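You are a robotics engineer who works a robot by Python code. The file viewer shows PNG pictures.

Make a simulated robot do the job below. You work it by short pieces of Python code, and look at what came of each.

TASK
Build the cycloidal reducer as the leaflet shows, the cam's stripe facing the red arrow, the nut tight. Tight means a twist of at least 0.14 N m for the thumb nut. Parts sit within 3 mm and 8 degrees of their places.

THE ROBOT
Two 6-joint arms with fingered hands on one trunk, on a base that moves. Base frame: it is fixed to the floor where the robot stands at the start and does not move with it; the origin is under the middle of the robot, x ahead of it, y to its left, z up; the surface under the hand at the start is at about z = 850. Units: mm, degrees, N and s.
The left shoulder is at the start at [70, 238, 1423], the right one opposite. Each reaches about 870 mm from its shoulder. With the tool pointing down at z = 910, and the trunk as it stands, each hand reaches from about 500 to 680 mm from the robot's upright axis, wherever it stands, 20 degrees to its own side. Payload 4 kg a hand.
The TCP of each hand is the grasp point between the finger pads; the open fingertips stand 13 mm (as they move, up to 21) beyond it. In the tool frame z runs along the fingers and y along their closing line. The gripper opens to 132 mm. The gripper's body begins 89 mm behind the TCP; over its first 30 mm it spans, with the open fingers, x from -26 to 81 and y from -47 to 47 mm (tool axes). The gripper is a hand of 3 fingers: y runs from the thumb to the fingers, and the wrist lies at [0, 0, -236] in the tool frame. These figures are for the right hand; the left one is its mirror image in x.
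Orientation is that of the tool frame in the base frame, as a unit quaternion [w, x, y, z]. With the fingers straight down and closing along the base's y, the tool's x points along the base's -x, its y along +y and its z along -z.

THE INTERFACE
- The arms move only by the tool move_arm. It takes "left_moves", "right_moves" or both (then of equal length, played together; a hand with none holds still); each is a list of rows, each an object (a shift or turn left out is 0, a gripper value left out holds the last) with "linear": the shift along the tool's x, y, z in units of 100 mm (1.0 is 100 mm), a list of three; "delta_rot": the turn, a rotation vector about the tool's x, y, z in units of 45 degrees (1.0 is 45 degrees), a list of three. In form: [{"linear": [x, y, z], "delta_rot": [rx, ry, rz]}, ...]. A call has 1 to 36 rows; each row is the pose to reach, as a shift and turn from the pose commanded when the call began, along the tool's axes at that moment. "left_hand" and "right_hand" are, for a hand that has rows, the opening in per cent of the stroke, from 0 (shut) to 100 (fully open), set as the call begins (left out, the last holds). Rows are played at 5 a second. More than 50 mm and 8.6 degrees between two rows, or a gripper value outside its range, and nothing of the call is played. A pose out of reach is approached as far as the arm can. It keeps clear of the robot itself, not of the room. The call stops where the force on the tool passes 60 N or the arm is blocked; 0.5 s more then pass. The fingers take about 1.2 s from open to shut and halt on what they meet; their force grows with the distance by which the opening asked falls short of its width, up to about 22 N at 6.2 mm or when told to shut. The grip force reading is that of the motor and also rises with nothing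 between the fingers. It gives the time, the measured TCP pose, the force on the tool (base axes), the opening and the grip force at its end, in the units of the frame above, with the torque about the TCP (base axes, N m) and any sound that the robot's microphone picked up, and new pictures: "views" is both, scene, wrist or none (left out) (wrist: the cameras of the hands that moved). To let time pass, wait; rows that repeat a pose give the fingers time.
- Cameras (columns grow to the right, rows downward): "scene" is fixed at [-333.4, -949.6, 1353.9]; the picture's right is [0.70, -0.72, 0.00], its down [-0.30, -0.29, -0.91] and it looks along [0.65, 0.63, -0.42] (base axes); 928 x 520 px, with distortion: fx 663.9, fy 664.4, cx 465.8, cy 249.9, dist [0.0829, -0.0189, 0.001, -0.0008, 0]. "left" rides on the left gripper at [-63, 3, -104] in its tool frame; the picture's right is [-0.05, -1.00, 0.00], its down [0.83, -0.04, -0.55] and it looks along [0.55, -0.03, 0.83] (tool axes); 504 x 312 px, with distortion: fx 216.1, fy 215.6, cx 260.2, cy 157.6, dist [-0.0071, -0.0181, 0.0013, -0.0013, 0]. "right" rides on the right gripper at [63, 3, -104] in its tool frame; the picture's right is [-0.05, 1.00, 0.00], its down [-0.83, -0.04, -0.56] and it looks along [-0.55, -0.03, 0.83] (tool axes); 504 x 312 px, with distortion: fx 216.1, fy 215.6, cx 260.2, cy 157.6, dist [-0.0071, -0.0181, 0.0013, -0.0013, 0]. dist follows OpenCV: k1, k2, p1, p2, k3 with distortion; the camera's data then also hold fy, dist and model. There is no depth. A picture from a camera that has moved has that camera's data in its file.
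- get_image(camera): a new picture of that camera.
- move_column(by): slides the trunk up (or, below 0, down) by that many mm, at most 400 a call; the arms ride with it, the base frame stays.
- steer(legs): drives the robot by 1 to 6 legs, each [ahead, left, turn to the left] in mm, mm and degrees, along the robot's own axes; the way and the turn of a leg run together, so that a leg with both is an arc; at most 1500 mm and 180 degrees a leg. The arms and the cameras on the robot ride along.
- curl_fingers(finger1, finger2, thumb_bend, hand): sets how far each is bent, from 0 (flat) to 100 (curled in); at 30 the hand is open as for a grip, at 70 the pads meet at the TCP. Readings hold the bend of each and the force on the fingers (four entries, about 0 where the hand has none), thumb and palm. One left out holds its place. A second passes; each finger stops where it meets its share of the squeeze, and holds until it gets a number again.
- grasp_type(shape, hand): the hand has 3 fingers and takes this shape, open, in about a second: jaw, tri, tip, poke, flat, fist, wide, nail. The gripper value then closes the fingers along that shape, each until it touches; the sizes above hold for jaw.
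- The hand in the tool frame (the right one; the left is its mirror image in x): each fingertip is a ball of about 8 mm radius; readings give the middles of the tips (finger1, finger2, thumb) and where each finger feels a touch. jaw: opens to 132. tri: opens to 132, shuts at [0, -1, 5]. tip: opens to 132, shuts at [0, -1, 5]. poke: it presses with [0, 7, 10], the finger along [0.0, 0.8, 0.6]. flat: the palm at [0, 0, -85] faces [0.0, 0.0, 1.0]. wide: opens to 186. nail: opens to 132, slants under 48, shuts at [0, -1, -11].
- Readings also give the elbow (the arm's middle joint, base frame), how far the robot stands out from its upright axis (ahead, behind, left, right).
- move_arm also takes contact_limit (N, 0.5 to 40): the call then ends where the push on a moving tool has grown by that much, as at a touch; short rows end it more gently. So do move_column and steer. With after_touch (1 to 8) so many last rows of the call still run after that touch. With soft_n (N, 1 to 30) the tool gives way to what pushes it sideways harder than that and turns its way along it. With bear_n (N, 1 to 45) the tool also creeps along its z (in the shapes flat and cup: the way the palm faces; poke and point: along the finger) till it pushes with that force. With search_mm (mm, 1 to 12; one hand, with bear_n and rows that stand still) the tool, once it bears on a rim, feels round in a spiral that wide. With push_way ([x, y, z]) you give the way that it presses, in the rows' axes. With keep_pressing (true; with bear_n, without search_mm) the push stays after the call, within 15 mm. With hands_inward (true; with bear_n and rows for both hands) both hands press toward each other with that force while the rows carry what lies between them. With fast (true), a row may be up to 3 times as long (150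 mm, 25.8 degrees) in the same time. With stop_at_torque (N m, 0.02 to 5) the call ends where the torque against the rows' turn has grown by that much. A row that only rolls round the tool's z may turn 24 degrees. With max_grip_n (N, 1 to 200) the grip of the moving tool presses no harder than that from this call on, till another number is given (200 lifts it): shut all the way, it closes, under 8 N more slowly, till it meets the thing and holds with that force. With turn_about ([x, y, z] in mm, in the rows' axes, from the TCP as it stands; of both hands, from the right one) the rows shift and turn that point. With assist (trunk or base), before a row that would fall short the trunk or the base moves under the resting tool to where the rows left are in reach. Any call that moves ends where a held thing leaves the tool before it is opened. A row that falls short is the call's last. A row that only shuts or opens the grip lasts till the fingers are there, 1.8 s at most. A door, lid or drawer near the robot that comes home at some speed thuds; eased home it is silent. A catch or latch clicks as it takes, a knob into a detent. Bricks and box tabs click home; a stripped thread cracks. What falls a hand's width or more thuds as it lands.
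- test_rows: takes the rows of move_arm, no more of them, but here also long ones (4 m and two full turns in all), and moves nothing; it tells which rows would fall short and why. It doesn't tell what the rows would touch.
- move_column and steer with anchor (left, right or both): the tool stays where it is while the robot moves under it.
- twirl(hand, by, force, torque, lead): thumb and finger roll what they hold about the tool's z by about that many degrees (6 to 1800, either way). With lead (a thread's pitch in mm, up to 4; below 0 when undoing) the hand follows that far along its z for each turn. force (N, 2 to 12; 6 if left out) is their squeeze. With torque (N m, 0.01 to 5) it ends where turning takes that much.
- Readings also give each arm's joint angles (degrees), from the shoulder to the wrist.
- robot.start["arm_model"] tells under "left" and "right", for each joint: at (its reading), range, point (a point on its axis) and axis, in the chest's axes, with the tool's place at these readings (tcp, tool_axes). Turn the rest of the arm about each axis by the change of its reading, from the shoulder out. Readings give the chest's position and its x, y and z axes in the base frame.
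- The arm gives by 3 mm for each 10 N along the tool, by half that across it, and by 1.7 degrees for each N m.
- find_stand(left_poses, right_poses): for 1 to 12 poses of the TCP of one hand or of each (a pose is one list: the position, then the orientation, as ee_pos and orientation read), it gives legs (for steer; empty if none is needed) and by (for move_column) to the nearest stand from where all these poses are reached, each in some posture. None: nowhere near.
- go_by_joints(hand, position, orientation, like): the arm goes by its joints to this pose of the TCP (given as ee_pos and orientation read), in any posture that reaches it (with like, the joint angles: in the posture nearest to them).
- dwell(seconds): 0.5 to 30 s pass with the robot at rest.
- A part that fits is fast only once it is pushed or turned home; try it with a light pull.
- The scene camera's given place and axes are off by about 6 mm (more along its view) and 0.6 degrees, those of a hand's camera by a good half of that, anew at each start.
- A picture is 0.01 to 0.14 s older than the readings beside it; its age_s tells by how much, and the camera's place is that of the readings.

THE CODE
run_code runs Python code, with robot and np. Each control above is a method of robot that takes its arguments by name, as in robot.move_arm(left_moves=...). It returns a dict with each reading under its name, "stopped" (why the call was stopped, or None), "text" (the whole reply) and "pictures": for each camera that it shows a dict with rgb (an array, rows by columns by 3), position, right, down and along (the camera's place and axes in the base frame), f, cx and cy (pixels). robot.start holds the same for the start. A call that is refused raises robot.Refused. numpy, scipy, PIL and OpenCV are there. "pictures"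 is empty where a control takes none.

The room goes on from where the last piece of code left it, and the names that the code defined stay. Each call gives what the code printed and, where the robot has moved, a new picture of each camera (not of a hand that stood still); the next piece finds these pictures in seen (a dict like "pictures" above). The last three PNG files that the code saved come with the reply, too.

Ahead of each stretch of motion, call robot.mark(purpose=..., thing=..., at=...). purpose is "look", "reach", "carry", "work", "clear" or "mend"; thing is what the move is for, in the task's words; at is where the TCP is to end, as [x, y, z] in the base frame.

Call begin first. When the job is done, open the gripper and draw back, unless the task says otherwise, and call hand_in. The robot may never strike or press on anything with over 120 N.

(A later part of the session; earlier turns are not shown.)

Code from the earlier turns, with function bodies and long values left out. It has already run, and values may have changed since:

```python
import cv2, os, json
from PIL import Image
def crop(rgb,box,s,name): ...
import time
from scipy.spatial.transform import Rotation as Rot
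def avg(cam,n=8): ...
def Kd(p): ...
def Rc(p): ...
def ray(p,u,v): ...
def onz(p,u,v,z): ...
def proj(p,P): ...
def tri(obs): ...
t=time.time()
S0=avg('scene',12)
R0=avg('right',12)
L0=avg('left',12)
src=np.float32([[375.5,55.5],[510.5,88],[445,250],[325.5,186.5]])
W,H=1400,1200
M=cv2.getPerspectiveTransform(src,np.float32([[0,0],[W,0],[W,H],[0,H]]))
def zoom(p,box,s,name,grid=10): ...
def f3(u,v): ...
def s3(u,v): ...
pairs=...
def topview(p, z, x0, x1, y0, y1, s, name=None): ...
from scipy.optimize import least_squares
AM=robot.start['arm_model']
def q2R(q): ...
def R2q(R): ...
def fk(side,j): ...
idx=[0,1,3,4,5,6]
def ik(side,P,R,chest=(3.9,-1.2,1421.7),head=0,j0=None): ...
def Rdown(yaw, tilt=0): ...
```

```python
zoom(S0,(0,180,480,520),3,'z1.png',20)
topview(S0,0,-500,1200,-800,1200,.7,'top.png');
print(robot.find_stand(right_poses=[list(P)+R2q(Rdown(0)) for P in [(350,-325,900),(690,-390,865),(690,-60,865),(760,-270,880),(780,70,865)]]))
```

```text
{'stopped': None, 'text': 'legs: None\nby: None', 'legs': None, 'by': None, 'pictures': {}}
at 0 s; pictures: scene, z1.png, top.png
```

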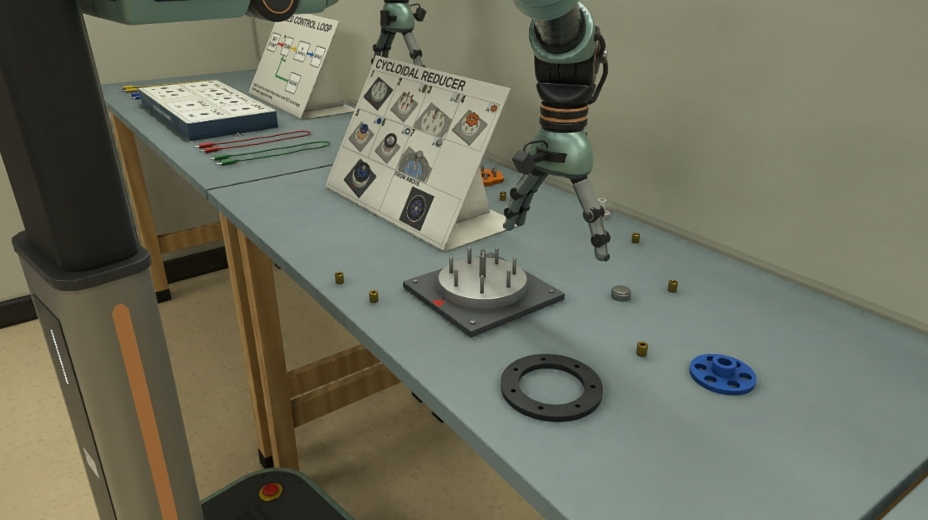

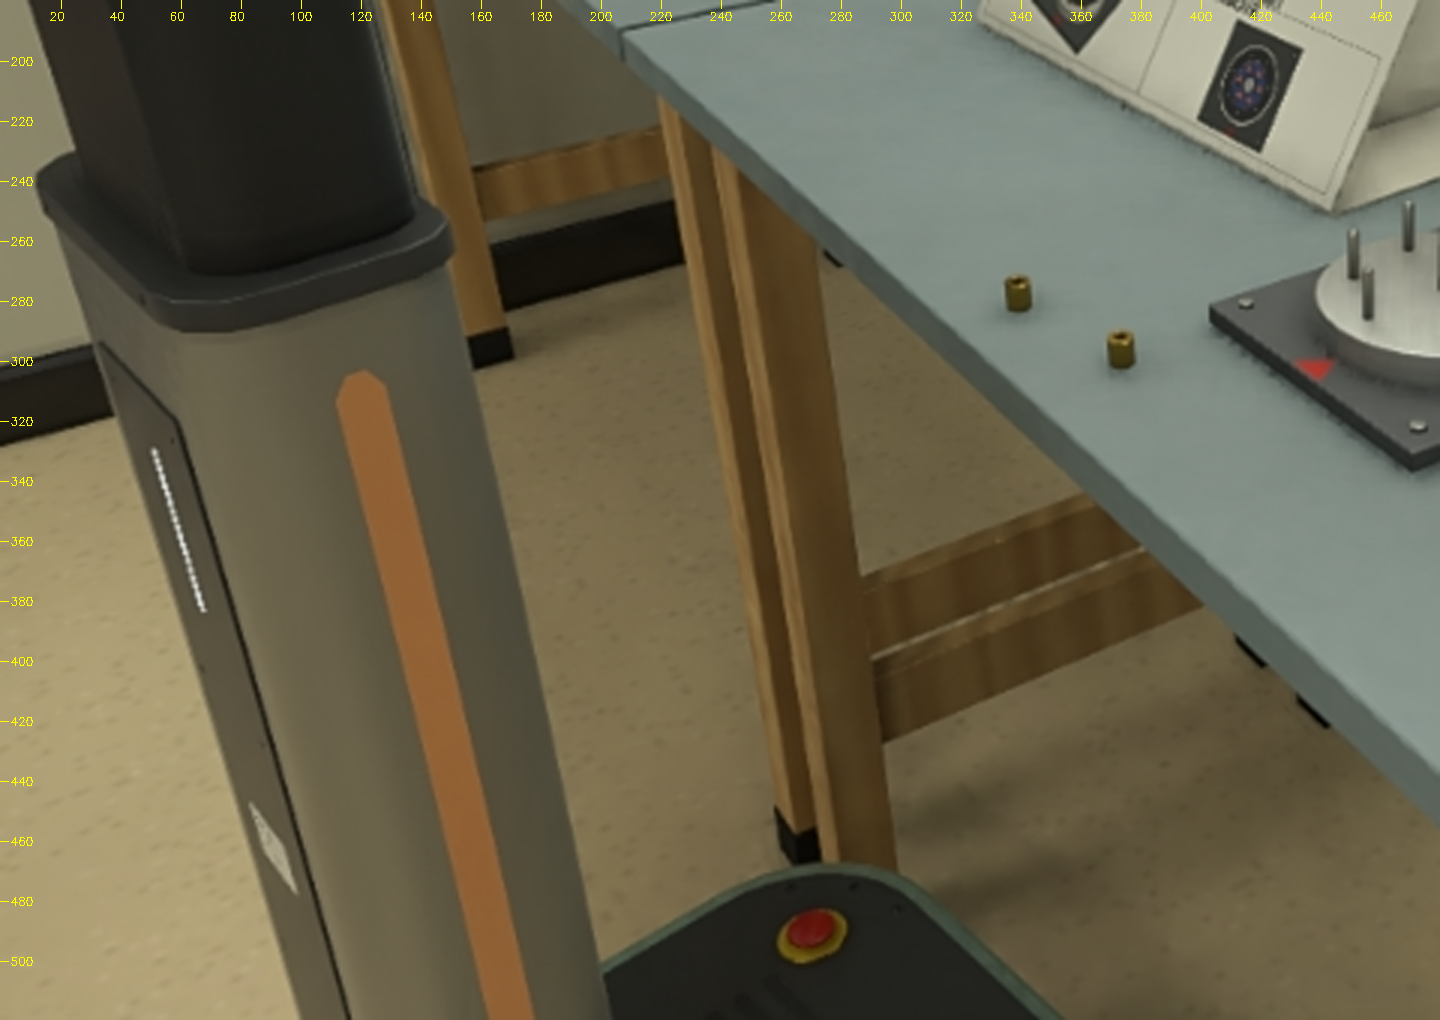

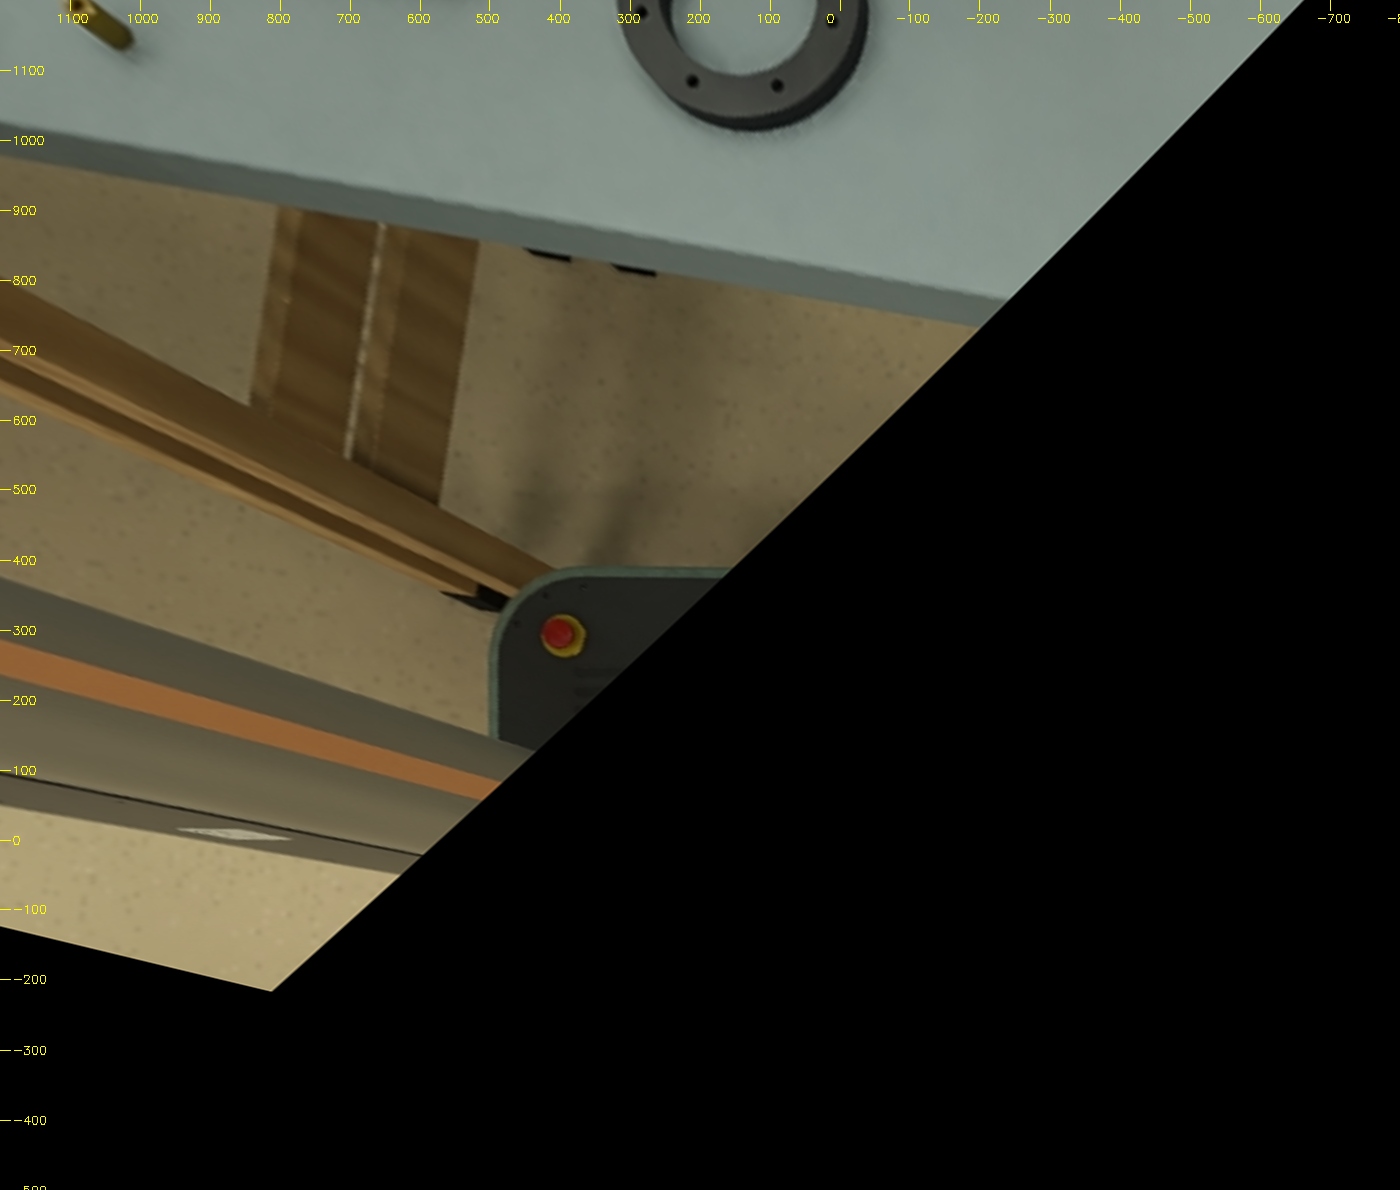

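```python
o=S0['position']
az=[ray(S0,*p) for p in [(150,255),(62,283),(12,240)]]
k=[a[0]/a[1] for a in az]
# x = o_x + k*(y-o_y)
w=(k[1]-k[2])*(-o[1])/(k[1]+k[2])
print('w',w,'xback',o[0]+k[1]*(-w-o[1]),'xfront',o[0]+k[0]*(-w-o[1]), 'z',o[2]+az[1][2]/az[1][1]*(-w-o[1]))
for z in (200,250,300): print(z,onz(S0,305,474,z).round(),onz(S0,245,474,z).round())
print('legs',onz(S0,268,467,0).round())
# leaflet from left cam + scene
print(onz(L0,*f3(835,298),850).round(),onz(L0,*f3(779,586),850).round(),onz(L0,*f3(1300,100),860).round(),onz(L0,*f3(1446,277),850).round())
print(onz(R0,*f3(1455,340),850).round(),onz(R0,*f3(1375,660),850).round())
zoom(S0,(300,0,660,270),4,'z1.png',20)
```

```text
w 96.9503015037706 xback -150.12222651390945 xfront -48.18831990692695 z 976.9299656288186
200 [284. 186. 200.] [188. 289. 200.]
250 [258. 136. 250.] [165. 235. 250.]
300 [231.  87. 300.] [143. 182. 300.]
legs [336. 481.   0.]
[615. 209. 850.] [417. 227. 850.] [716.  22. 860.] [ 646. -101.  850.]
[ 383. -191.  850.] [ 577. -138.  850.]
at 0 s; pictures: z1.png
```

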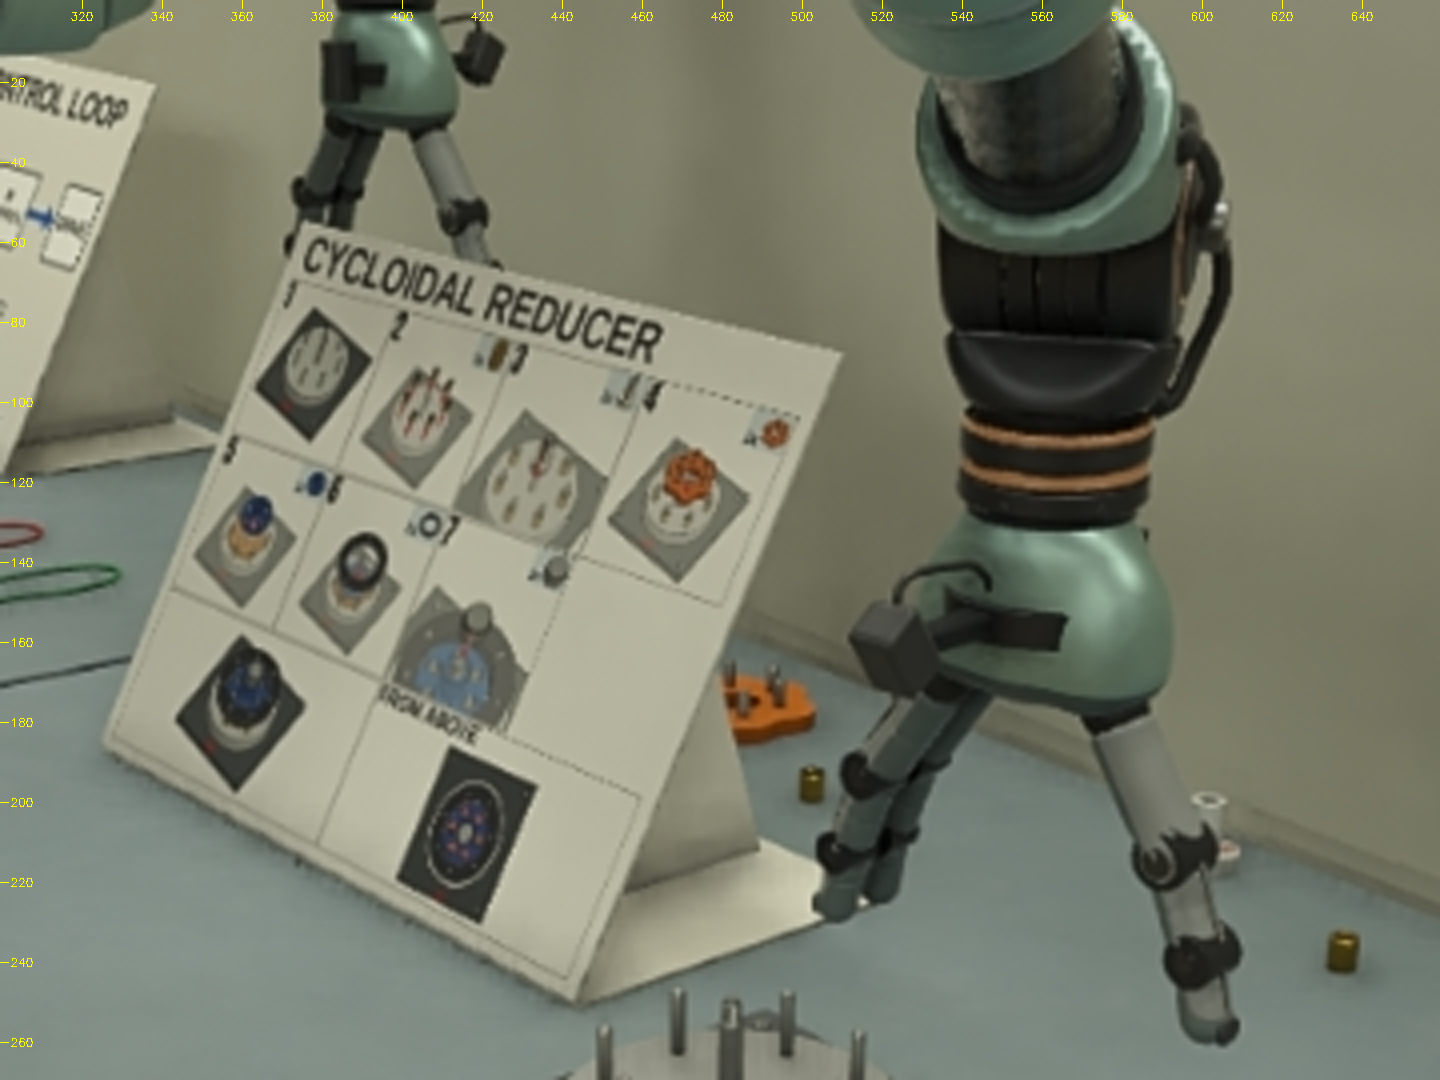

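```python
def nominal(side):
    st=robot.start; p=st['pictures'][side]; R=q2R(st[side+'_orientation']); t=np.array(st[side+'_ee_pos'])
    return R.T@(p['position']-t), Rc(p)@R
print(nominal('right'),nominal('left'))
def corr(p,d):
    # d: 3 shift (camera axes, mm), 3 rot (deg, camera axes)
    q=dict(p); R=Rc(p); q['position']=np.array(p['position'])+R.T@d[:3]
    R2=Rot.from_rotvec(np.radians(d[3:6])).as_matrix()@R
    q['right'],q['down'],q['along']=R2; return q
z2=lambda x,y:(395+(x+.5)/8-.5,235+(y+.5)/8-.5)
z4=lambda x,y:(300+(x+.5)/4-.5,(y+.5)/4-.5)
# pins k=0 at the arrow, counter-clockwise seen from above
Sb=[z2(487,405),z2(696,458),z2(908,413),z2(954,311),z2(814,227),z2(595,223),z2(449,298)]
St=[z2(487,277),z2(697,328),z2(911,285),z2(957,186),z2(815,106),z2(596,102),z2(449,174)]
Rb={0:f3(1238,34),1:f3(1083,90),2:f3(1007,236),3:f3(1055,346),5:f3(1290,274),6:f3(1329,129)}
Rt={0:f3(1299,33),1:f3(1124,92),2:f3(1034,257),3:f3(1083,375),5:f3(1348,296),6:f3(1398,141)}
names=['cx','cy','a','R','zb','zt','zs','zT','hr']
free={'rA':([(0,s3(966,581)),(1,f3(404,329))],'r'),'rB':([(0,s3(1058,395)),(1,f3(646,662))],'r'),'rC':([(0,s3(947,254)),(1,f3(897,779))],'r'),
'rD':([(0,s3(549,129)),(1,f3(1402,745)),(2,f3(1467,284))],'r'),'nut':([(0,s3(903,420)),(1,f3(718,546))],'f'),'hub':([(0,s3(1213,636)),(1,f3(190,421))],'f'),
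'screw':([(0,z2(1251,447)),(1,f3(881,385))],'f'),'corner':([(0,z2(1357,467)),(1,f3(838,408))],'f'),'ringh':([(0,s3(770,649)),(1,f3(430,24))],'f'),
'lfR':([(0,z4(580,1003)),(1,f3(1455,340))],'t'),'lfL':([(0,z4(102,748)),(2,f3(779,586))],'t')}
known=[(0,z4(835,901),[337.4-12,-460.1+74,985-4.7]),(0,z4(1206,1024),[337.4,-460.1-75.5,985-4.3])]
fk_=list(free)
def unpack(x): return x[:18].reshape(3,6),dict(zip(names,x[18:27])),x[27:].reshape(-1,3)
def res(x,verbose=False):
    d,g,F=unpack(x); cams=[corr(S0,d[0]),corr(R0,d[1]),corr(L0,d[2])]; r=[]
    def add(c,uv,P,s=.4,n=''):
        e=proj(cams[c],P)[0]-uv; r.extend(e/s)
        if verbose and np.abs(e).max()>.7: print(n,c,e.round(1))
    for k in range(7):
        a=np.radians(g['a']+k*360/7); xy=[g['cx']+g['R']*np.cos(a),g['cy']+g['R']*np.sin(a)]
        add(0,Sb[k],xy+[g['zb']],n='b%d'%k);add(0,St[k],xy+[g['zt']],n='t%d'%k)
        if k in Rb: add(1,Rb[k],xy+[g['zb']],n='b%d'%k);add(1,Rt[k],xy+[g['zt']],n='t%d'%k)
    add(0,z2(704,124),[g['cx'],g['cy'],g['zs']],n='sh');add(1,f3(1254,255),[g['cx'],g['cy'],g['zs']],n='sh')
    for n,P in zip(fk_,F):
        for c,uv in free[n][0]: add(c,uv,P,.5,n)
        if free[n][1]=='r': r.append((P[2]-g['zT']-g['hr'])/.2)
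        if free[n][1]=='t': r.append((P[2]-g['zT'])/1.5)
    for c,uv,P in known: add(c,uv,P,1.,'tip')
    r.append((g['hr']-15)/2)
    r.extend(d[0]/np.array([6,6,9,.6,.6,.6]));r.extend(d[1]/np.array([3,3,4,.35,.35,.35]));r.extend(d[2]/np.array([3,3,4,.35,.35,.35]))
    return np.array(r)
F0=[tri([([S0,R0,L0][c],*uv) for c,uv in free[n][0]])[0] for n in fk_]
x0=np.r_[np.zeros(18),[330,-340,172,50,890,915,935,855,15],np.ravel(F0)]
s=least_squares(res,x0,loss='soft_l1',f_scale=2); res(s.x,True)
d,G,F=unpack(s.x); print(d.round(2)); print({k:round(v,1) for k,v in G.items()}); print(dict(zip(fk_,F.round(1).tolist())))
DC={'scene':d[0].copy(),'right':d[1].copy(),'left':d[2].copy()}
```

```text
(array([  62.700536 ,    3.4322688, -103.4682672]), array([[-0.05541282,  0.99846073,  0.00236497],
       [-0.8297932 , -0.04473447, -0.55627518],
       [-0.55531312, -0.03278721,  0.83099478]])) (array([ -64.2       ,    2.60919499, -104.59499081]), array([[-5.19498455e-02, -9.98649695e-01,  7.06390237e-06],
       [ 8.29310831e-01, -4.31447635e-02, -5.57119445e-01],
       [ 5.56367468e-01, -2.89364109e-02,  8.30432372e-01]]))
b5 1 [ 0.3 -0.9]
lfR 0 [-0.8 -0.3]
tip 0 [ 0.2 -0.9]
[[ 0.66 -1.37 -7.84  0.89  0.34  0.18]
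 [ 1.65  4.3  -3.46 -0.31 -0.11 -0.11]
 [ 0.37 -0.31  3.89 -0.07  0.06 -0.13]]
{'cx': np.float64(326.9), 'cy': np.float64(-335.0), 'a': np.float64(170.8), 'R': np.float64(50.5), 'zb': np.float64(879.3), 'zt': np.float64(906.0), 'zs': np.float64(924.2), 'zT': np.float64(854.0), 'hr': np.float64(12.1)}
{'rA': [354.9, -598.1, 866.1], 'rB': [540.0, -539.9, 866.1], 'rC': [654.6, -404.3, 866.1], 'rD': [646.3, -93.5, 866.1], 'nut': [467.4, -494.7, 862.1], 'hub': [384.7, -694.9, 871.1], 'screw': [388.7, -422.0, 863.3], 'corner': [399.2, -438.9, 861.4], 'ringh': [262.9, -560.7, 857.3], 'lfR': [383.9, -189.2, 854.9], 'lfL': [423.8, 227.4, 854.5]}
at 0 s; pictures: none, as the robot has not moved
```

```python
Sc=corr(S0,DC['scene']); Lc=corr(L0,DC['left']); Rcc=corr(R0,DC['right'])
zT=852
for n,(u,v) in dict(E=(339.3,281),F=(373.5,300),cam=(603,217),blue=(723,377),ring=(551.5,390),edge1=(208,190),edge2=(545,520),wall1=(900,328),wall2=(560,187)).items(): print(n,onz(Sc,u,v,zT).round(0))
print('disc',onz(Lc,*f3(1302,106),862).round(),'lfB',onz(Lc,*f3(835,298),zT).round(),onz(Sc,517,226,zT).round())
for z in (1090,1100,1110,1120): print(z,onz(Sc,*z4(843,353),z).round(0),onz(Sc,*z4(303,222),z).round(0))
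```

```text
E [ 191. -148.  852.]
F [ 191. -236.  852.]
cam [ 712. -298.  852.]
blue [ 380. -699.  852.]
ring [ 207. -565.  852.]
edge1 [240. 390. 852.]
edge2 [  47. -681.  852.]
wall1 [ 661. -816.  852.]
wall2 [ 789. -134.  852.]
disc [712.  23. 862.] lfB [615. 209. 852.] [ 560. -207.  852.]
1090 [ 627. -122. 1090.] [ 672.  342. 1090.]
1100 [ 591. -153. 1100.] [ 634.  293. 1100.]
1110 [ 555. -184. 1110.] [ 597.  245. 1110.]
1120 [ 519. -215. 1120.] [ 559.  197. 1120.]
at 0 s; pictures: none, as the robot has not moved
```

```python
def rotm(a,th):
    a=np.array(a,float);a/=np.linalg.norm(a);K=np.array([[0,-a[2],a[1]],[a[2],0,-a[0]],[-a[1],a[0],0]]);return np.eye(3)+np.sin(th)*K+(1-np.cos(th))*K@K
def sub1(a,u,v):
    a=a/np.linalg.norm(a);u=u-a*(a@u);v=v-a*(a@v);return np.arctan2(a@np.cross(u,v),u@v)
def sub2(a1,a2,u,v):
    a1=a1/np.linalg.norm(a1);a2=a2/np.linalg.norm(a2);c=a1@a2
    al=(c*(a2@u)-a1@v)/(c*c-1);be=(c*(a1@v)-a2@u)/(c*c-1);n=np.cross(a1,a2);g=(u@u-al*al-be*be-2*al*be*c)/(n@n)
    if g<0: return []
    return [(sub1(a1,z,v),sub1(a2,u,z)) for z in (al*a1+be*a2+np.sqrt(g)*n,al*a1+be*a2-np.sqrt(g)*n)]
wrap=lambda a:(a+180)%360-180
def aik(side,P,R,st):
    m=AM[side];A=[np.array(a,float) for a in m['axis']];Pt=np.array(m['point']);at=np.array(m['at']);rg=np.array(m['range'])
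    Rb=rotm([0,0,1],np.radians(st[2]));ch=np.array([st[0],st[1],st[3]])
    Pl=Rb.T@(np.array(P)-ch);Rl=Rb.T@R;T0=np.array(m['tool_axes']).T
    W=Pl-236.4*Rl[:,2];S=Pt[1];E=Pt[3];D=np.linalg.norm(W-S)
    u=Pt[5]-E;v=S-E;c=(u@u+v@v-D*D)/(2*np.linalg.norm(u)*np.linalg.norm(v))
    if abs(c)>1: return []
    out=[]
    for sg in (1,-1):
        t4=sub1(A[3],u,v)+sg*np.arccos(c);j4=wrap(at[3]+np.degrees(t4))
        if not rg[3,0]<=j4<=rg[3,1]: continue
        R4=rotm(A[3],t4);w=E+R4@u-S
        for t1,t2 in sub2(A[0],A[1],w,W-S):
            R12=rotm(A[0],t1)@rotm(A[1],t2);R3=R12@R4;Rw=R3.T@Rl@T0.T
            for t5,t6 in sub2(A[4],A[5],A[6],Rw@A[6]):
                Rr=(rotm(A[4],t5)@rotm(A[5],t6)).T@Rw;t7=sub1(A[6],A[5],Rr@A[5])
                j=wrap(at+np.degrees([t1,t2,0,t4,t5,t6,t7]));mg=min(np.min((j-rg[:,0])[idx]),np.min((rg[:,1]-j)[idx]))
                if mg<0: continue
                pts=np.array([S,S+R12@(E-S),S+R12@(E-S+R4@(Pt[4]-E)),W,Pl-90*Rl[:,2]])@Rb.T+ch
                out.append((j,mg,pts))
    return out
LF=np.array([[384,-189,852],[424,227,852],[582,215,1116],[541,-203,1116]],float)
uu,vv=np.meshgrid(np.linspace(0,1,45),np.linspace(0,1,20));uu=uu.reshape(-1,1);vv=vv.reshape(-1,1)
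LFP=(LF[0]*(1-uu)+LF[1]*uu)*(1-vv)+(LF[3]*(1-uu)+LF[2]*uu)*vv
def segd(a,b,Q):
    d=b-a;t=np.clip((Q-a)@d/(d@d),0,1);return np.linalg.norm(Q-a-t[:,None]*d,axis=1).min()
def clear(pts): return min(segd(pts[i],pts[i+1],LFP) for i in range(len(pts)-1))
en=np.array([np.cos(np.radians(-10.2)),np.sin(np.radians(-10.2))]);e0=np.array([240,390.])@en
def room(st):
    Rb=rotm([0,0,1],np.radians(st[2]))[:2,:2]
    col=np.array([[-45,100],[-45,-100],[-170,100],[-170,-100]])@Rb.T+st[:2]
    leg=np.abs(Rb.T@(np.array([300,350])-st[:2]))-[240,240]
    return (e0-col@en).min(), np.linalg.norm(np.maximum(leg,0))-40
print([ (j.round(),round(m)) for j,m,p in aik('right',[337.4,-460.1,985],Rdown(0),(3.9,-1.2,0,1421.7))])
out=[]
for h in range(-30,91,15):
  for x in range(0,221,30):
    for y in range(-450,201,50):
      if min(room(np.array([x,y,h])))<25: continue
      for z in (1350,1420,1490):
        st=(x,y,h,z); sc=[]
        for P in [(646,-93,866),(712,23,866)]:
            so=[(round(clear(p)),round(m),j.round().astype(int).tolist()) for j,m,p in aik('right',P,Rdown(h),st) if j[3]>14]
            sc.append(max(so) if so else None)
        if all(sc): out.append((min(sc[0][0],sc[1][0]),st,sc))
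out.sort(key=lambda o:-o[0])
print(len(out))
for o in out[:12]: print(o)
for h in (-15,0,15,30,45):
    for o in [o for o in out if o[1][2]==h][:3]: print(o)
```

```text
[(array([-30.,  80.,   0., 113.,  69., -66., -65.]), 31), (array([ -30.,   80.,    0.,  113., -111.,   66.,  115.]), 31), (array([-44., 100.,   0., 113.,  78., -47., -58.]), 22), (array([ -44.,  100.,    0.,  113., -102.,   47.,  122.]), 22)]
168
(84, (30, 0, 75, 1490), [(84, 10, [-56, 61, 0, 73, 87, -29, -121]), (105, 41, [-25, 54, 0, 58, 73, -51, -124])])
(83, (30, -50, 75, 1490), [(83, 17, [-49, 60, 0, 76, 77, -35, -112]), (97, 51, [-15, 51, 0, 56, 64, -56, -121])])
(83, (30, 50, 75, 1490), [(83, 6, [-60, 60, 0, 70, 99, -26, -134]), (110, 33, [-33, 57, 0, 58, 82, -45, -129])])
(82, (0, -50, 90, 1490), [(82, 3, [-63, 56, 0, 62, 116, -25, -156]), (107, 32, [-34, 56, 0, 43, -82, 44, 29])])
(80, (30, 100, 75, 1490), [(80, 4, [-62, 57, 0, 64, 112, -25, -151]), (112, 27, [-39, 58, 0, 56, 91, -41, -137])])
(79, (0, 0, 90, 1490), [(79, 2, [-64, 53, 0, 57, 127, -26, -170]), (108, 26, [-40, 56, 0, 42, -73, 41, 21])])
(78, (0, 0, 75, 1490), [(78, 16, [-50, 60, 0, 66, 92, -34, -130]), (91, 45, [-16, 53, 0, 47, -107, 54, 47])])
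(77, (60, 100, 60, 1490), [(77, 18, [-48, 60, 0, 76, 76, -37, -111]), (87, 48, [-18, 50, 0, 65, 60, -57, -112])])
(77, (0, -50, 75, 1490), [(77, 22, [-44, 59, 0, 68, 82, -39, -121]), (84, 42, [-6, 50, 0, 44, 64, -58, -130])])
(77, (0, 50, 75, 1490), [(77, 12, [-54, 59, 0, 62, 103, -31, -142]), (96, 43, [-23, 55, 0, 46, -98, 50, 42])])
(75, (0, -100, 75, 1490), [(75, 30, [-36, 57, 0, 69, 73, -45, -115]), (77, 37, [4, 46, 0, 39, 55, -61, -130])])
(75, (0, 50, 90, 1490), [(75, 3, [-63, 48, 0, 50, -45, 29, -4]), (106, 23, [-43, 54, 0, 38, -64, 41, 11])])
(5, (90, 0, 15, 1420), [(5, 23, [18, 0, 0, 72, 0, -91, -90]), (40, 14, [48, -9, 0, 24, -6, -72, -81])])
(4, (0, 200, 15, 1350), [(4, 23, [31, 25, 0, 59, 21, -92, -103]), (26, 14, [59, 11, 0, 16, 6, -75, -101])])
(4, (30, 50, 15, 1350), [(4, 16, [28, 8, 0, 70, 7, -99, -93]), (23, 18, [57, -3, 0, 20, -2, -77, -87])])
(23, (30, 200, 30, 1490), [(23, 47, [9, 37, 0, 51, 40, -68, -114]), (64, 13, [40, 24, 0, 15, 21, -59, -117])])
(19, (60, 150, 30, 1490), [(19, 43, [2, 34, 0, 65, 36, -72, -105]), (40, 39, [26, 20, 0, 41, 19, -70, -106])])
(15, (60, 100, 30, 1490), [(15, 41, [5, 28, 0, 66, 29, -74, -101]), (43, 35, [31, 15, 0, 37, 14, -69, -103])])
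(49, (60, 150, 45, 1490), [(49, 42, [-24, 51, 0, 71, 60, -55, -108]), (50, 47, [3, 38, 0, 58, 41, -68, -111])])
(43, (30, 150, 45, 1490), [(43, 50, [-16, 49, 0, 63, 59, -58, -114]), (50, 44, [12, 37, 0, 46, 40, -67, -117])])
(43, (60, 100, 45, 1490), [(43, 47, [-19, 46, 0, 74, 52, -61, -103]), (44, 44, [8, 33, 0, 57, 34, -71, -108])])
at 0 s; pictures: none, as the robot has not moved
```

```python
def best(side,P,st,yaw=None,minj4=14):
    so=[(round(clear(p)),round(m),j[idx].round().astype(int).tolist()) for j,m,p in aik(side,P,Rdown(st[2] if yaw is None else yaw),st) if j[3]>minj4 and j[1]<88]
    return max(so) if so else None
out=[]
for h in range(-105,-39,10):
  for x in range(-40,141,20):
    for y in range(-300,251,25):
      if min(room(np.array([x,y,h])))<25: continue
      st=(x,y,h,1485)
      sc=[best('left',P,st) for P in [(646,-93,866),(712,23,866)]]
      if not all(sc): continue
      sc+= [best('left',P,st) for P in [(712,-298,880),(327,-335,895)]]
      out.append((min(sc[0][0],sc[1][0]),st,sc))
out.sort(key=lambda o:-o[0])
for o in out[:6]: print(o)
print()
for o in [o for o in out if all(o[2])][:12]: print(o,np.round(room(np.array(o[1][:3]))))
```

```text
(89, (40, 0, -95, 1485), [(89, 2, [-64, 62, 77, 90, -23, 60]), (124, 4, [-62, 54, 54, 128, -29, 9]), (121, 42, [-9, 54, 44, 70, -58, 47]), (177, 29, [-19, 16, 105, 16, -86, 94])])
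(88, (40, 75, -105, 1485), [(88, 1, [-65, 61, 72, 103, -22, 45]), (122, 3, [-63, 51, 50, 134, -30, -1]), (111, 15, [4, 53, 17, 73, -57, 23]), (154, 34, [-17, 29, 99, 28, -81, 94])])
(88, (40, 100, -105, 1485), [(88, 4, [-62, 62, 71, 99, -25, 48]), (123, 4, [-62, 53, 51, 131, -30, 4]), None, (159, 33, [-12, 28, 95, 27, -82, 92])])
(88, (40, 25, -95, 1485), [(88, 6, [-60, 63, 77, 87, -27, 63]), (125, 5, [-61, 56, 56, 123, -28, 16]), (113, 36, [-1, 51, 38, 64, -60, 45]), (179, 28, [-14, 16, 101, 15, -87, 93])])
(88, (40, 50, -95, 1485), [(88, 10, [-56, 62, 76, 84, -30, 65]), (125, 6, [-60, 57, 58, 118, -29, 22]), (106, 27, [9, 49, 29, 58, -61, 41]), (181, 28, [-10, 15, 97, 15, -87, 92])])
(87, (40, -100, -85, 1485), [(87, 2, [-64, 63, 79, 86, -23, 64]), (120, 7, [-59, 55, 52, 125, -31, 12]), (124, 50, [-16, 54, 58, 66, -58, 60]), (184, 30, [-27, 7, 112, 6, -85, 93])])

(89, (40, 0, -95, 1485), [(89, 2, [-64, 62, 77, 90, -23, 60]), (124, 4, [-62, 54, 54, 128, -29, 9]), (121, 42, [-9, 54, 44, 70, -58, 47]), (177, 29, [-19, 16, 105, 16, -86, 94])]) [32. 91.]
(88, (40, 75, -105, 1485), [(88, 1, [-65, 61, 72, 103, -22, 45]), (122, 3, [-63, 51, 50, 134, -30, -1]), (111, 15, [4, 53, 17, 73, -57, 23]), (154, 34, [-17, 29, 99, 28, -81, 94])]) [27. 53.]
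(88, (40, 25, -95, 1485), [(88, 6, [-60, 63, 77, 87, -27, 63]), (125, 5, [-61, 56, 56, 123, -28, 16]), (113, 36, [-1, 51, 38, 64, -60, 45]), (179, 28, [-14, 16, 101, 15, -87, 93])]) [37. 66.]
(88, (40, 50, -95, 1485), [(88, 10, [-56, 62, 76, 84, -30, 65]), (125, 6, [-60, 57, 58, 118, -29, 22]), (106, 27, [9, 49, 29, 58, -61, 41]), (181, 28, [-10, 15, 97, 15, -87, 92])]) [41. 42.]
(87, (40, -100, -85, 1485), [(87, 2, [-64, 63, 79, 86, -23, 64]), (120, 7, [-59, 55, 52, 125, -31, 12]), (124, 50, [-16, 54, 58, 66, -58, 60]), (184, 30, [-27, 7, 112, 6, -85, 93])]) [ 25. 155.]
(87, (40, -75, -85, 1485), [(87, 6, [-60, 63, 79, 82, -26, 69]), (121, 7, [-59, 57, 55, 120, -30, 18]), (116, 53, [-9, 51, 55, 62, -61, 59]), (184, 28, [-23, 6, 109, 5, -87, 92])]) [ 30. 130.]
(87, (40, -50, -85, 1485), [(87, 9, [-57, 63, 80, 78, -30, 71]), (123, 8, [-58, 58, 58, 115, -30, 25]), (107, 49, [-3, 49, 51, 57, -63, 58]), (184, 27, [-18, 5, 106, 5, -88, 91])]) [ 34. 106.]
(86, (20, -25, -95, 1485), [(86, 2, [-64, 61, 72, 101, -23, 47]), (114, 9, [-57, 51, 43, 131, -35, 0]), (119, 38, [-11, 55, 40, 74, -56, 42]), (176, 32, [-24, 22, 107, 20, -83, 96])]) [ 48. 118.]
(86, (20, 0, -95, 1485), [(86, 5, [-61, 62, 72, 97, -25, 51]), (116, 9, [-57, 53, 46, 128, -34, 5]), (111, 32, [-2, 53, 34, 68, -59, 39]), (177, 31, [-19, 21, 104, 19, -84, 95])]) [52. 93.]
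(86, (40, -25, -85, 1485), [(86, 14, [-52, 62, 79, 75, -34, 73]), (123, 10, [-56, 59, 60, 110, -31, 31]), (100, 44, [4, 46, 46, 53, -65, 56]), (184, 26, [-14, 4, 103, 4, -89, 91])]) [39. 82.]
(85, (20, 25, -95, 1485), [(85, 8, [-58, 62, 72, 93, -28, 55]), (117, 10, [-56, 55, 49, 124, -33, 11]), (105, 22, [10, 50, 24, 62, -59, 35]), (180, 30, [-15, 20, 100, 19, -85, 93])]) [56. 69.]
(85, (20, -150, -85, 1485), [(85, 0, [-66, 61, 72, 104, -22, 43]), (105, 17, [-49, 50, 32, 130, -41, -6]), (130, 43, [-23, 57, 56, 76, -53, 54]), (184, 28, [-36, 14, 116, 12, -80, 96])]) [ 36. 208.]
at 0 s; pictures: none, as the robot has not moved
```

```python
cur=dict(robot.start)
CMD={s:(np.array(robot.start[s+'_ee_pos'],float),Rdown(0)) for s in ('left','right')}
LOG=[];VIEWS=[]
def meas(side): return np.array(cur[side+'_ee_pos'],float),q2R(cur[side+'_orientation'])
def yaw_of(R): return np.degrees(np.arctan2(-R[1,0],-R[0,0]))
def mkrows(side,poses,base=None):
    P0,R0_=base or CMD[side]
    return [dict(linear=(R0_.T@(np.array(P)-P0)/100).tolist(),delta_rot=(np.degrees(Rot.from_matrix(R0_.T@R).as_rotvec())/45).tolist()) for P,R in poses]
def plan(side,wps,R1=None,step=38,rad=35,rot=(0,1),astep=7.5,start=None):
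    P0,R0_=start or CMD[side]; R1=R0_ if R1 is None else R1
    W=[P0]+[np.array(w,float) for w in wps]; pts=[W[0]]
    for i in range(1,len(W)-1):
        a,b,c=W[i-1],W[i],W[i+1]; la=np.linalg.norm(b-a);lc=np.linalg.norm(c-b)
        p=b-(b-a)/la*min(rad,la*(.5 if i>1 else .7)); q=b+(c-b)/lc*min(rad,lc*(.5 if i<len(W)-2 else .7))
        for t in np.linspace(0,1,9): pts.append((1-t)**2*p+2*t*(1-t)*b+t*t*q)
    pts.append(W[-1]); pts=np.array(pts); s=np.r_[0,np.cumsum(np.linalg.norm(np.diff(pts,axis=0),axis=1)+1e-9)]
    rv=Rot.from_matrix(R0_.T@R1).as_rotvec(); ang=np.degrees(np.linalg.norm(rv))
    for n in range(1,37):
        w=np.minimum(1,np.minimum(np.arange(n)+1,n-np.arange(n))/2.5) if n>2 else np.ones(n); f=np.cumsum(w)/w.sum()
        g=np.clip((f-rot[0])/(rot[1]-rot[0]),0,1)
        if np.diff(np.r_[0,f]).max()*s[-1]<=step and np.diff(np.r_[0,g]).max()*ang<=astep: break
    return [(np.array([np.interp(fi*s[-1],s,pts[:,k]) for k in range(3)]),R0_@Rot.from_rotvec(rv*gi).as_matrix()) for fi,gi in zip(f,g)]
def note(r,side=None):
    global cur
    cur={**cur,**r}; LOG.append({k:v for k,v in r.items() if k!='pictures'})
    for s in ([side] if side else ['left','right']):
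        P,R=meas(s); tilt=np.degrees(R[:2,2])
        print(f"t={r.get('time_s')} {s} pos {P} cmd {CMD[s][0].round(1)} yaw {yaw_of(R):.1f} tilt {tilt.round(1)} F {r.get(s+'_force')} T {r.get(s+'_wrist_torque')} gap {r.get(s+'_finger_gap')} gf {r.get(s+'_gripper_force')} ff {r.get(s+'_finger forces')} stop {r['stopped']}")
    ex=[l for l in r['text'].split('\n') if not l.startswith(('left_','right_','time_s','trunk travel','robot x','stands out','chest '))]
    if ex: print('  |',' | '.join(ex))
    return r
def play(side,poses,hand=None,**kw):
    a={side+'_moves':mkrows(side,poses)}
    if hand is not None: a[side+'_hand']=float(hand)
    r=robot.move_arm(**a,**kw)
    if r['stopped'] or 'bear_n' in kw: CMD[side]=(np.array(r[side+'_ee_pos'],float),poses[-1][1] if not r['stopped'] else CMD[side][1])
    else: CMD[side]=(np.array(poses[-1][0],float),poses[-1][1])
    return note(r,side)
def go(side,wps,R1=None,hand=None,step=38,rad=35,rot=(0,1),hold=0,**kw):
    ps=plan(side,wps,R1,step,rad,rot); return play(side,ps+[ps[-1]]*hold,hand,**kw)
def test(side,poses): print(robot.test_rows(**{side+'_moves':mkrows(side,poses)})['text'])
def snap(cam,tag,n=4):
    p=avg(cam,n); p['tag']=tag; p['cam']=cam
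    if cam!='scene': p['ee']=meas(cam); p['tips']=np.array(cur[cam+'_fingertips']); p['cmd']=CMD[cam]
    VIEWS.append(p); return p
def C(p): return corr(p,DC[p['cam']])
for p,c in ((S0,'scene'),(R0,'right'),(L0,'left')):
    p['cam']=c;p['tag']='start';VIEWS.append(p)
    print(p['position']-robot.start['pictures'][c]['position'])
    if c!='scene': p['ee']=meas(c);p['tips']=np.array(cur[c+'_fingertips']);p['cmd']=CMD[c]
for P in [(191,-236,858),(191,-148,858),(355,-598,858),(540,-540,858),(654,-404,858)]:
    print(P); test('right',plan('right',[(P[0],P[1],975),P]))
```

```text
[0. 0. 0.]
[0. 0. 0.]
[0. 0. 0.]
(191, -236, 858)
right hand would fall short: row 2, 3, 8 (row 2: the arm can't take that pose from this posture; short by 10.0 mm and 0.0 degrees; another posture of the arm reaches the last pose; with assist the robot looks for a place from which the rows are in reach)
right fingertips at the last pose, as now bent (base frame): [[177.0, -161.0, 855.0], [201.0, -161.0, 855.0], [189.0, -310.0, 856.0]]
(191, -148, 858)
right hand would fall short: row 9, 10, 11, 12, 13, 14 (row 9: the arm would meet the robot's body; short by 38.0 mm and 0.0 degrees; no clear posture reaches the last pose from here; it does with the base 71.0 mm ahead and 71.0 to the left; it does with the tool turned by [21.0, 21.0, 0.0] degrees about the base axes; with assist the robot looks for a place from which the rows are in reach)
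right fingertips at the last pose, as now bent (base frame): [[177.0, -73.0, 855.0], [201.0, -73.0, 855.0], [189.0, -222.0, 856.0]]
(355, -598, 858)
right hand would fall short: row 2, 3, 4 (row 2: the arm can't take that pose from this posture; short by 27.0 mm and 0.0 degrees; another posture of the arm reaches the last pose; with assist the robot looks for a place from which the rows are in reach)
right fingertips at the last pose, as now bent (base frame): [[341.0, -523.0, 855.0], [365.0, -523.0, 855.0], [353.0, -672.0, 856.0]]
(540, -540, 858)
right hand would fall short: row 11 (row 11: the arm is stretched; short by 12.0 mm and 0.0 degrees; the last pose is in reach with the trunk moved by -150.0 mm; with assist the robot looks for a place from which the rows are in reach)
right fingertips at the last pose, as now bent (base frame): [[526.0, -465.0, 855.0], [550.0, -465.0, 855.0], [538.0, -614.0, 856.0]]
(654, -404, 858)
right hand would fall short: row 10, 11, 12, 13 (row 10: the arm is stretched; short by 18.0 mm and 0.0 degrees; the last pose is in reach with the trunk moved by -150.0 mm; with assist the robot looks for a place from which the rows are in reach)
right fingertips at the last pose, as now bent (base frame): [[640.0, -330.0, 855.0], [664.0, -330.0, 855.0], [652.0, -479.0, 856.0]]
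at 0 s; pictures: scene
```

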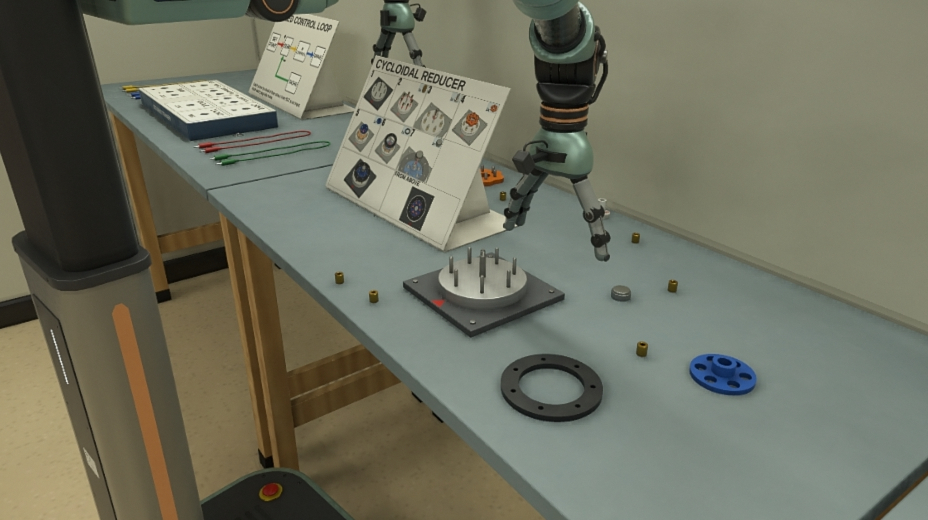

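```python
def sol(side,P,st,yaw=None):
    so=[(clear(p),min(j[0]+66,j[1]+23,85-j[1],j[3]-14,144-j[3],115-abs(j[5])),j[idx].round().astype(int).tolist()) for j,m,p in aik(side,P,Rdown(st[2] if yaw is None else yaw),st) if j[1]<88 and j[5]<0]
    return max(so) if so else None
T1=[(646,-93,866),(646,-93,905),(712,23,872),(712,23,910),(680,-200,930),(712,-298,880),(654,-404,866),(540,-540,866),(355,-598,866),(290,-335,890),(370,-335,950)]
out=[]
for h in range(-95,-59,5):
  for x in range(0,81,20):
    for y in range(-200,1,20):
      if min(room(np.array([x,y,h])))<25: continue
      st=(x,y,h,1485); sc=[]
      for P in T1:
          s_=sol('left',P,st)
          if s_ is None: break
          sc.append(s_)
      else: out.append((round(min(s[0] for s in sc)),round(min(s[1] for s in sc)),st,np.round(room(np.array(st[:3])))))
out.sort(key=lambda o:-(o[0]+min(o[1],10)))
for o in out[:12]: print(o)
st=out[0][2]
for P in T1+[(467,-495,866),(207,-565,866),(380,-699,875),(191,-148,866),(191,-236,866)]: print(P,sol('left',P,st))
for st in [(-40,130,-85,1421),(-80,60,-80,1421),(-100,0,-80,1421),(-120,0,-70,1421)]:
    print(st)
    for P in [(191,-148,866),(191,-148,950),(191,-236,866),(327,-335,900),(355,-598,866)]: print('  ',P,sol('left',P,st))
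```

```text
(71, 9, (20, -140, -70, 1485), array([ 59., 188.]))
(78, 1, (20, -120, -75, 1485), array([ 55., 168.]))
(69, 11, (0, -160, -70, 1485), array([ 75., 216.]))
(73, 6, (20, -160, -70, 1485), array([ 55., 204.]))
(68, 10, (20, -200, -65, 1485), array([ 56., 243.]))
(75, 1, (0, -140, -75, 1485), array([ 71., 195.]))
(70, 6, (0, -180, -70, 1485), array([ 71., 232.]))
(71, 3, (0, -200, -70, 1485), array([ 68., 249.]))
(71, 3, (40, -120, -70, 1485), array([ 43., 160.]))
(66, 8, (20, -180, -65, 1485), array([ 60., 227.]))
(72, 1, (20, -180, -70, 1485), array([ 52., 221.]))
(63, 14, (0, -200, -65, 1485), array([ 76., 255.]))
(646, -93, 866) (np.float64(71.40015083445574), np.float64(25.155004361637225), [-41, 59, 76, 71, -43, 72])
(646, -93, 905) (np.float64(93.86227436828268), np.float64(10.970612690534438), [-55, 73, 84, 81, -34, 80])
(712, 23, 872) (np.float64(106.2818241706257), np.float64(25.680333066985384), [-40, 59, 51, 99, -42, 35])
(712, 23, 910) (np.float64(140.07068102607596), np.float64(8.959672988873123), [-57, 70, 62, 115, -34, 38])
(680, -200, 930) (np.float64(133.3419975426592), np.float64(22.801129278960985), [-26, 62, 79, 67, -59, 79])
(712, -298, 880) (np.float64(78.58720177164108), np.float64(34.573740734333654), [10, 40, 49, 43, -69, 63])
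(654, -404, 866) (np.float64(79.39800687631659), np.float64(29.107263087050995), [22, 28, 43, 27, -70, 69])
(540, -540, 866) (np.float64(204.21039859228733), np.float64(15.840118504446508), [37, 11, 30, 9, -67, 80])
(355, -598, 866) (np.float64(294.9125035558922), np.float64(15.031400265023564), [31, -8, 40, -7, -72, 96])
(290, -335, 890) (np.float64(204.57574503607145), np.float64(10.893016105602953), [-24, -12, 109, -11, -84, 86])
(370, -335, 950) (np.float64(175.96174980978643), np.float64(17.664881095793717), [-20, 7, 117, 6, -97, 93])
(467, -495, 866) (np.float64(178.48585154617004), np.float64(30.057331589572726), [16, 7, 64, 7, -80, 87])
(207, -565, 866) None
(380, -699, 875) None
(191, -148, 866) (np.float64(221.94173161306315), np.float64(0.7458195316624483), [-59, -22, 115, -14, -55, 79])
(191, -236, 866) None
(-40, 130, -85, 1421)
   (191, -148, 866) (np.float64(221.94173161306315), np.float64(14.286062081595531), [-21, -9, 114, -8, -93, 86])
   (191, -148, 950) (np.float64(264.74659834997215), np.float64(7.042343034421535), [-20, -13, 128, -13, -108, 82])
   (191, -236, 866) (np.float64(224.21864329265753), np.float64(15.002575225820067), [-5, -8, 101, -8, -95, 89])
   (327, -335, 900) (np.float64(185.44077161830768), np.float64(18.13180174551671), [15, 12, 81, 12, -97, 88])
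   (355, -598, 866) None
(-80, 60, -80, 1421)
   (191, -148, 866) (np.float64(221.94173161306315), np.float64(20.522159989260814), [-29, -2, 120, -2, -91, 89])
   (191, -148, 950) (np.float64(264.74659834997215), np.float64(8.529090642924217), [-28, -4, 135, -4, -106, 87])
   (191, -236, 866) (np.float64(224.21864329265753), np.float64(17.598795897801807), [-13, -5, 109, -5, -95, 88])
   (327, -335, 900) (np.float64(185.4407716183077), np.float64(16.853663927978133), [9, 15, 89, 15, -98, 90])
   (355, -598, 866) None
(-100, 0, -80, 1421)
   (191, -148, 866) (np.float64(221.9417316130632), np.float64(18.652319550499783), [-40, 8, 125, 6, -85, 95])
   (191, -148, 950) (np.float64(264.7465983499722), np.float64(3.137313953024261), [-41, 13, 141, 10, -99, 100])
   (191, -236, 866) (np.float64(224.21864329265753), np.float64(21.955142287272025), [-24, 2, 116, 2, -93, 91])
   (327, -335, 900) (np.float64(185.44077161830774), np.float64(18.556208403585387), [-2, 24, 99, 24, -96, 94])
   (355, -598, 866) None
(-120, 0, -70, 1421)
   (191, -148, 866) (np.float64(221.94173161306315), np.float64(23.126120676760195), [-31, 1, 121, 1, -90, 90])
   (191, -148, 950) (np.float64(264.74659834997215), np.float64(8.35353944970177), [-30, 1, 136, 1, -106, 91])
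   (191, -236, 866) (np.float64(224.21864329265753), np.float64(16.466969591455523), [-15, -7, 110, -6, -95, 88])
   (327, -335, 900) (np.float64(185.4407716183077), np.float64(16.092364059554214), [10, 11, 89, 11, -99, 90])
   (355, -598, 866) None
at 0 s; pictures: none, as the robot has not moved
```

```python
print('leaflet2',onz(Sc,300,118,852).round(),onz(Sc,338,22,1115).round())
pl=plan('left',[(650,335,1080),(500,335,1070),(335,218,990)],rad=70)
def resample(ps,n,P0):
    A=np.array([P0]+[p for p,_ in ps]); t=np.linspace(0,1,len(A)); u=np.linspace(0,1,n+1)[1:]
    return [(np.array([np.interp(x,t,A[:,k]) for k in range(3)]),ps[-1][1]) for x in u]
pr=resample(plan('right',[(335,-380,990),(290,-290,990)],rad=60),len(pl),CMD['right'][0])
print(len(pl)); print(robot.test_rows(left_moves=mkrows('left',pl),right_moves=mkrows('right',pr))['text'])
for P,R in pl[::2]: print(P.round(),sol('left',P,(4,-1,0,1421.7)), round(segd(P+[0,0,90],P-[0,0,13],LFP)))
```

```text
leaflet2 [717. 778. 852.] [ 848.  731. 1115.]
14
left hand would fall short: row 5, 6, 7, 8, 9, 10, 11, 12, 13, 14 (row 5: joint 5 at its end (1 is at the shoulder); short by 16.0 mm and 0.0 degrees; the last pose is in reach with the trunk moved by 50.0 mm; with assist the robot looks for a place from which the rows are in reach)
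left fingertips at the last pose, as now bent (base frame): [[345.0, 292.0, 987.0], [321.0, 292.0, 987.0], [333.0, 143.0, 988.0]]
right fingertips at the last pose, as now bent (base frame): [[276.0, -215.0, 987.0], [300.0, -215.0, 987.0], [288.0, -364.0, 988.0]]
[ 656.  252. 1066.] (np.float64(91.78919305501088), np.float64(10.267807409767656), [52, 1, 52, 1, -105, 89]) 83
[ 640.  311. 1075.] (np.float64(122.51813035807206), np.float64(6.586008521837897), [50, 8, 58, 6, -108, 85]) 112
[ 576.  335. 1075.] None 119
[ 507.  326. 1065.] None 112
[ 447.  298. 1044.] None 106
[ 394.  260. 1018.] None 111
[346. 226. 995.] None 134
at 0 s; pictures: scene
```

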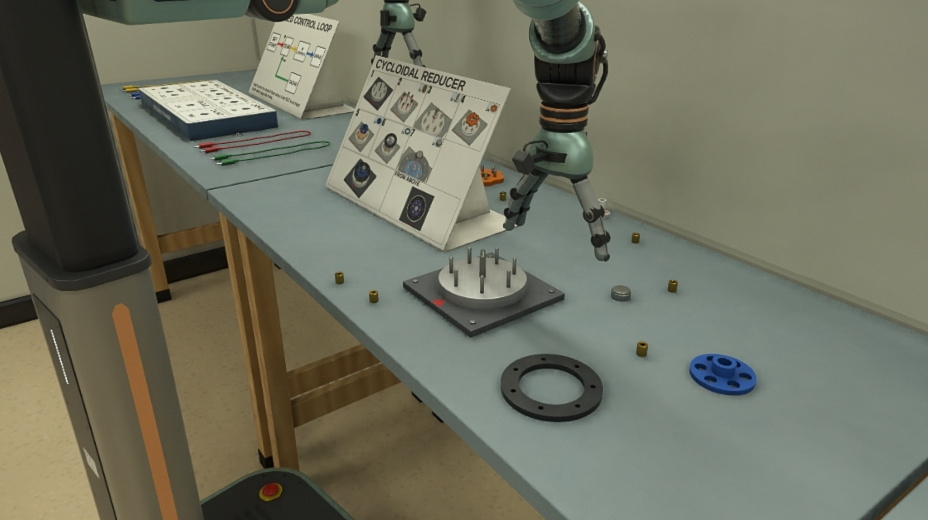

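```python
pl=plan('left',[(650,335,1110),(500,335,1060),(335,218,990)],rad=70,start=(CMD['left'][0]+[0,0,63],Rdown(0)))
ok=[sol('left',P,(4,-1,0,1484.7)) for P,R in pl]
print([None if o is None else (round(o[0]),round(o[1])) for o in ok])
for P in [(191,-148,862),(191,-148,960),(191,-236,862),(280,-335,890),(377,-335,890),(327,-385,890)]: print('  ',P,sol('left',P,(-80,60,-80,1485)))
if all(ok):
    robot.mark(purpose='reach',thing='roller',at=[191,-236,990])
    r=robot.move_column(by=63)
    for s in CMD: CMD[s]=(CMD[s][0]+[0,0,63],CMD[s][1])
    note(r)
    pr=resample(plan('right',[(335,-380,1040),(290,-290,1030)],rad=60),len(pl),CMD['right'][0])
    print(robot.test_rows(left_moves=mkrows('left',pl),right_moves=mkrows('right',pr))['text'])
```

```text
[(129, 11), (134, 11), (141, 11), (140, 8), (134, 6), (134, 4), (138, 3), (142, 2), (145, 2), (150, 3), (160, 4), (174, 5), (186, 8), (193, 9)]
   (191, -148, 862) (np.float64(220.0957342417271), np.float64(21.22964410841078), [-27, -2, 106, -2, -79, 90])
   (191, -148, 960) (np.float64(269.8873512977462), np.float64(18.316032961452777), [-30, -3, 126, -3, -96, 88])
   (191, -236, 862) (np.float64(222.39154660193358), np.float64(18.854465899611426), [-12, -4, 95, -4, -83, 90])
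   (280, -335, 890) (np.float64(210.9319513223225), np.float64(28.20145626357092), [8, 7, 79, 6, -87, 89])
   (377, -335, 890) (np.float64(158.0688163190981), np.float64(32.211610624896934), [12, 18, 69, 18, -83, 84])
   (327, -385, 890) (np.float64(223.72649136007135), np.float64(32.788665488687656), [20, 10, 62, 9, -82, 85])
t=1.3 left pos [ 655.   237.  1127.7] cmd [ 656.8  238.  1126.9] yaw -0.0 tilt [0.  0.1] F [-1.0, -0.2, -0.7] T [-0.01, 0.01, 0.0] gap 131.8 gf 0.1 ff [0.1, 0.1, 0.0, 0.0, 0.0, 0.1] stop None
t=1.3 right pos [ 337.  -461.1 1047.6] cmd [ 337.4 -460.1 1048. ] yaw 0.1 tilt [-0.1  0.1] F [-0.1, -0.7, -0.5] T [0.03, 0.01, 0.04] gap 131.9 gf 0.1 ff [0.0, 0.1, 0.0, 0.0, 0.0, 0.1] stop None
every row is in reach
left fingertips at the last pose, as now bent (base frame): [[345.0, 292.0, 987.0], [321.0, 292.0, 987.0], [333.0, 143.0, 988.0]]
right fingertips at the last pose, as now bent (base frame): [[276.0, -215.0, 1027.0], [300.0, -215.0, 1027.0], [288.0, -364.0, 1028.0]]
at 1 s; pictures: scene, right, left
```

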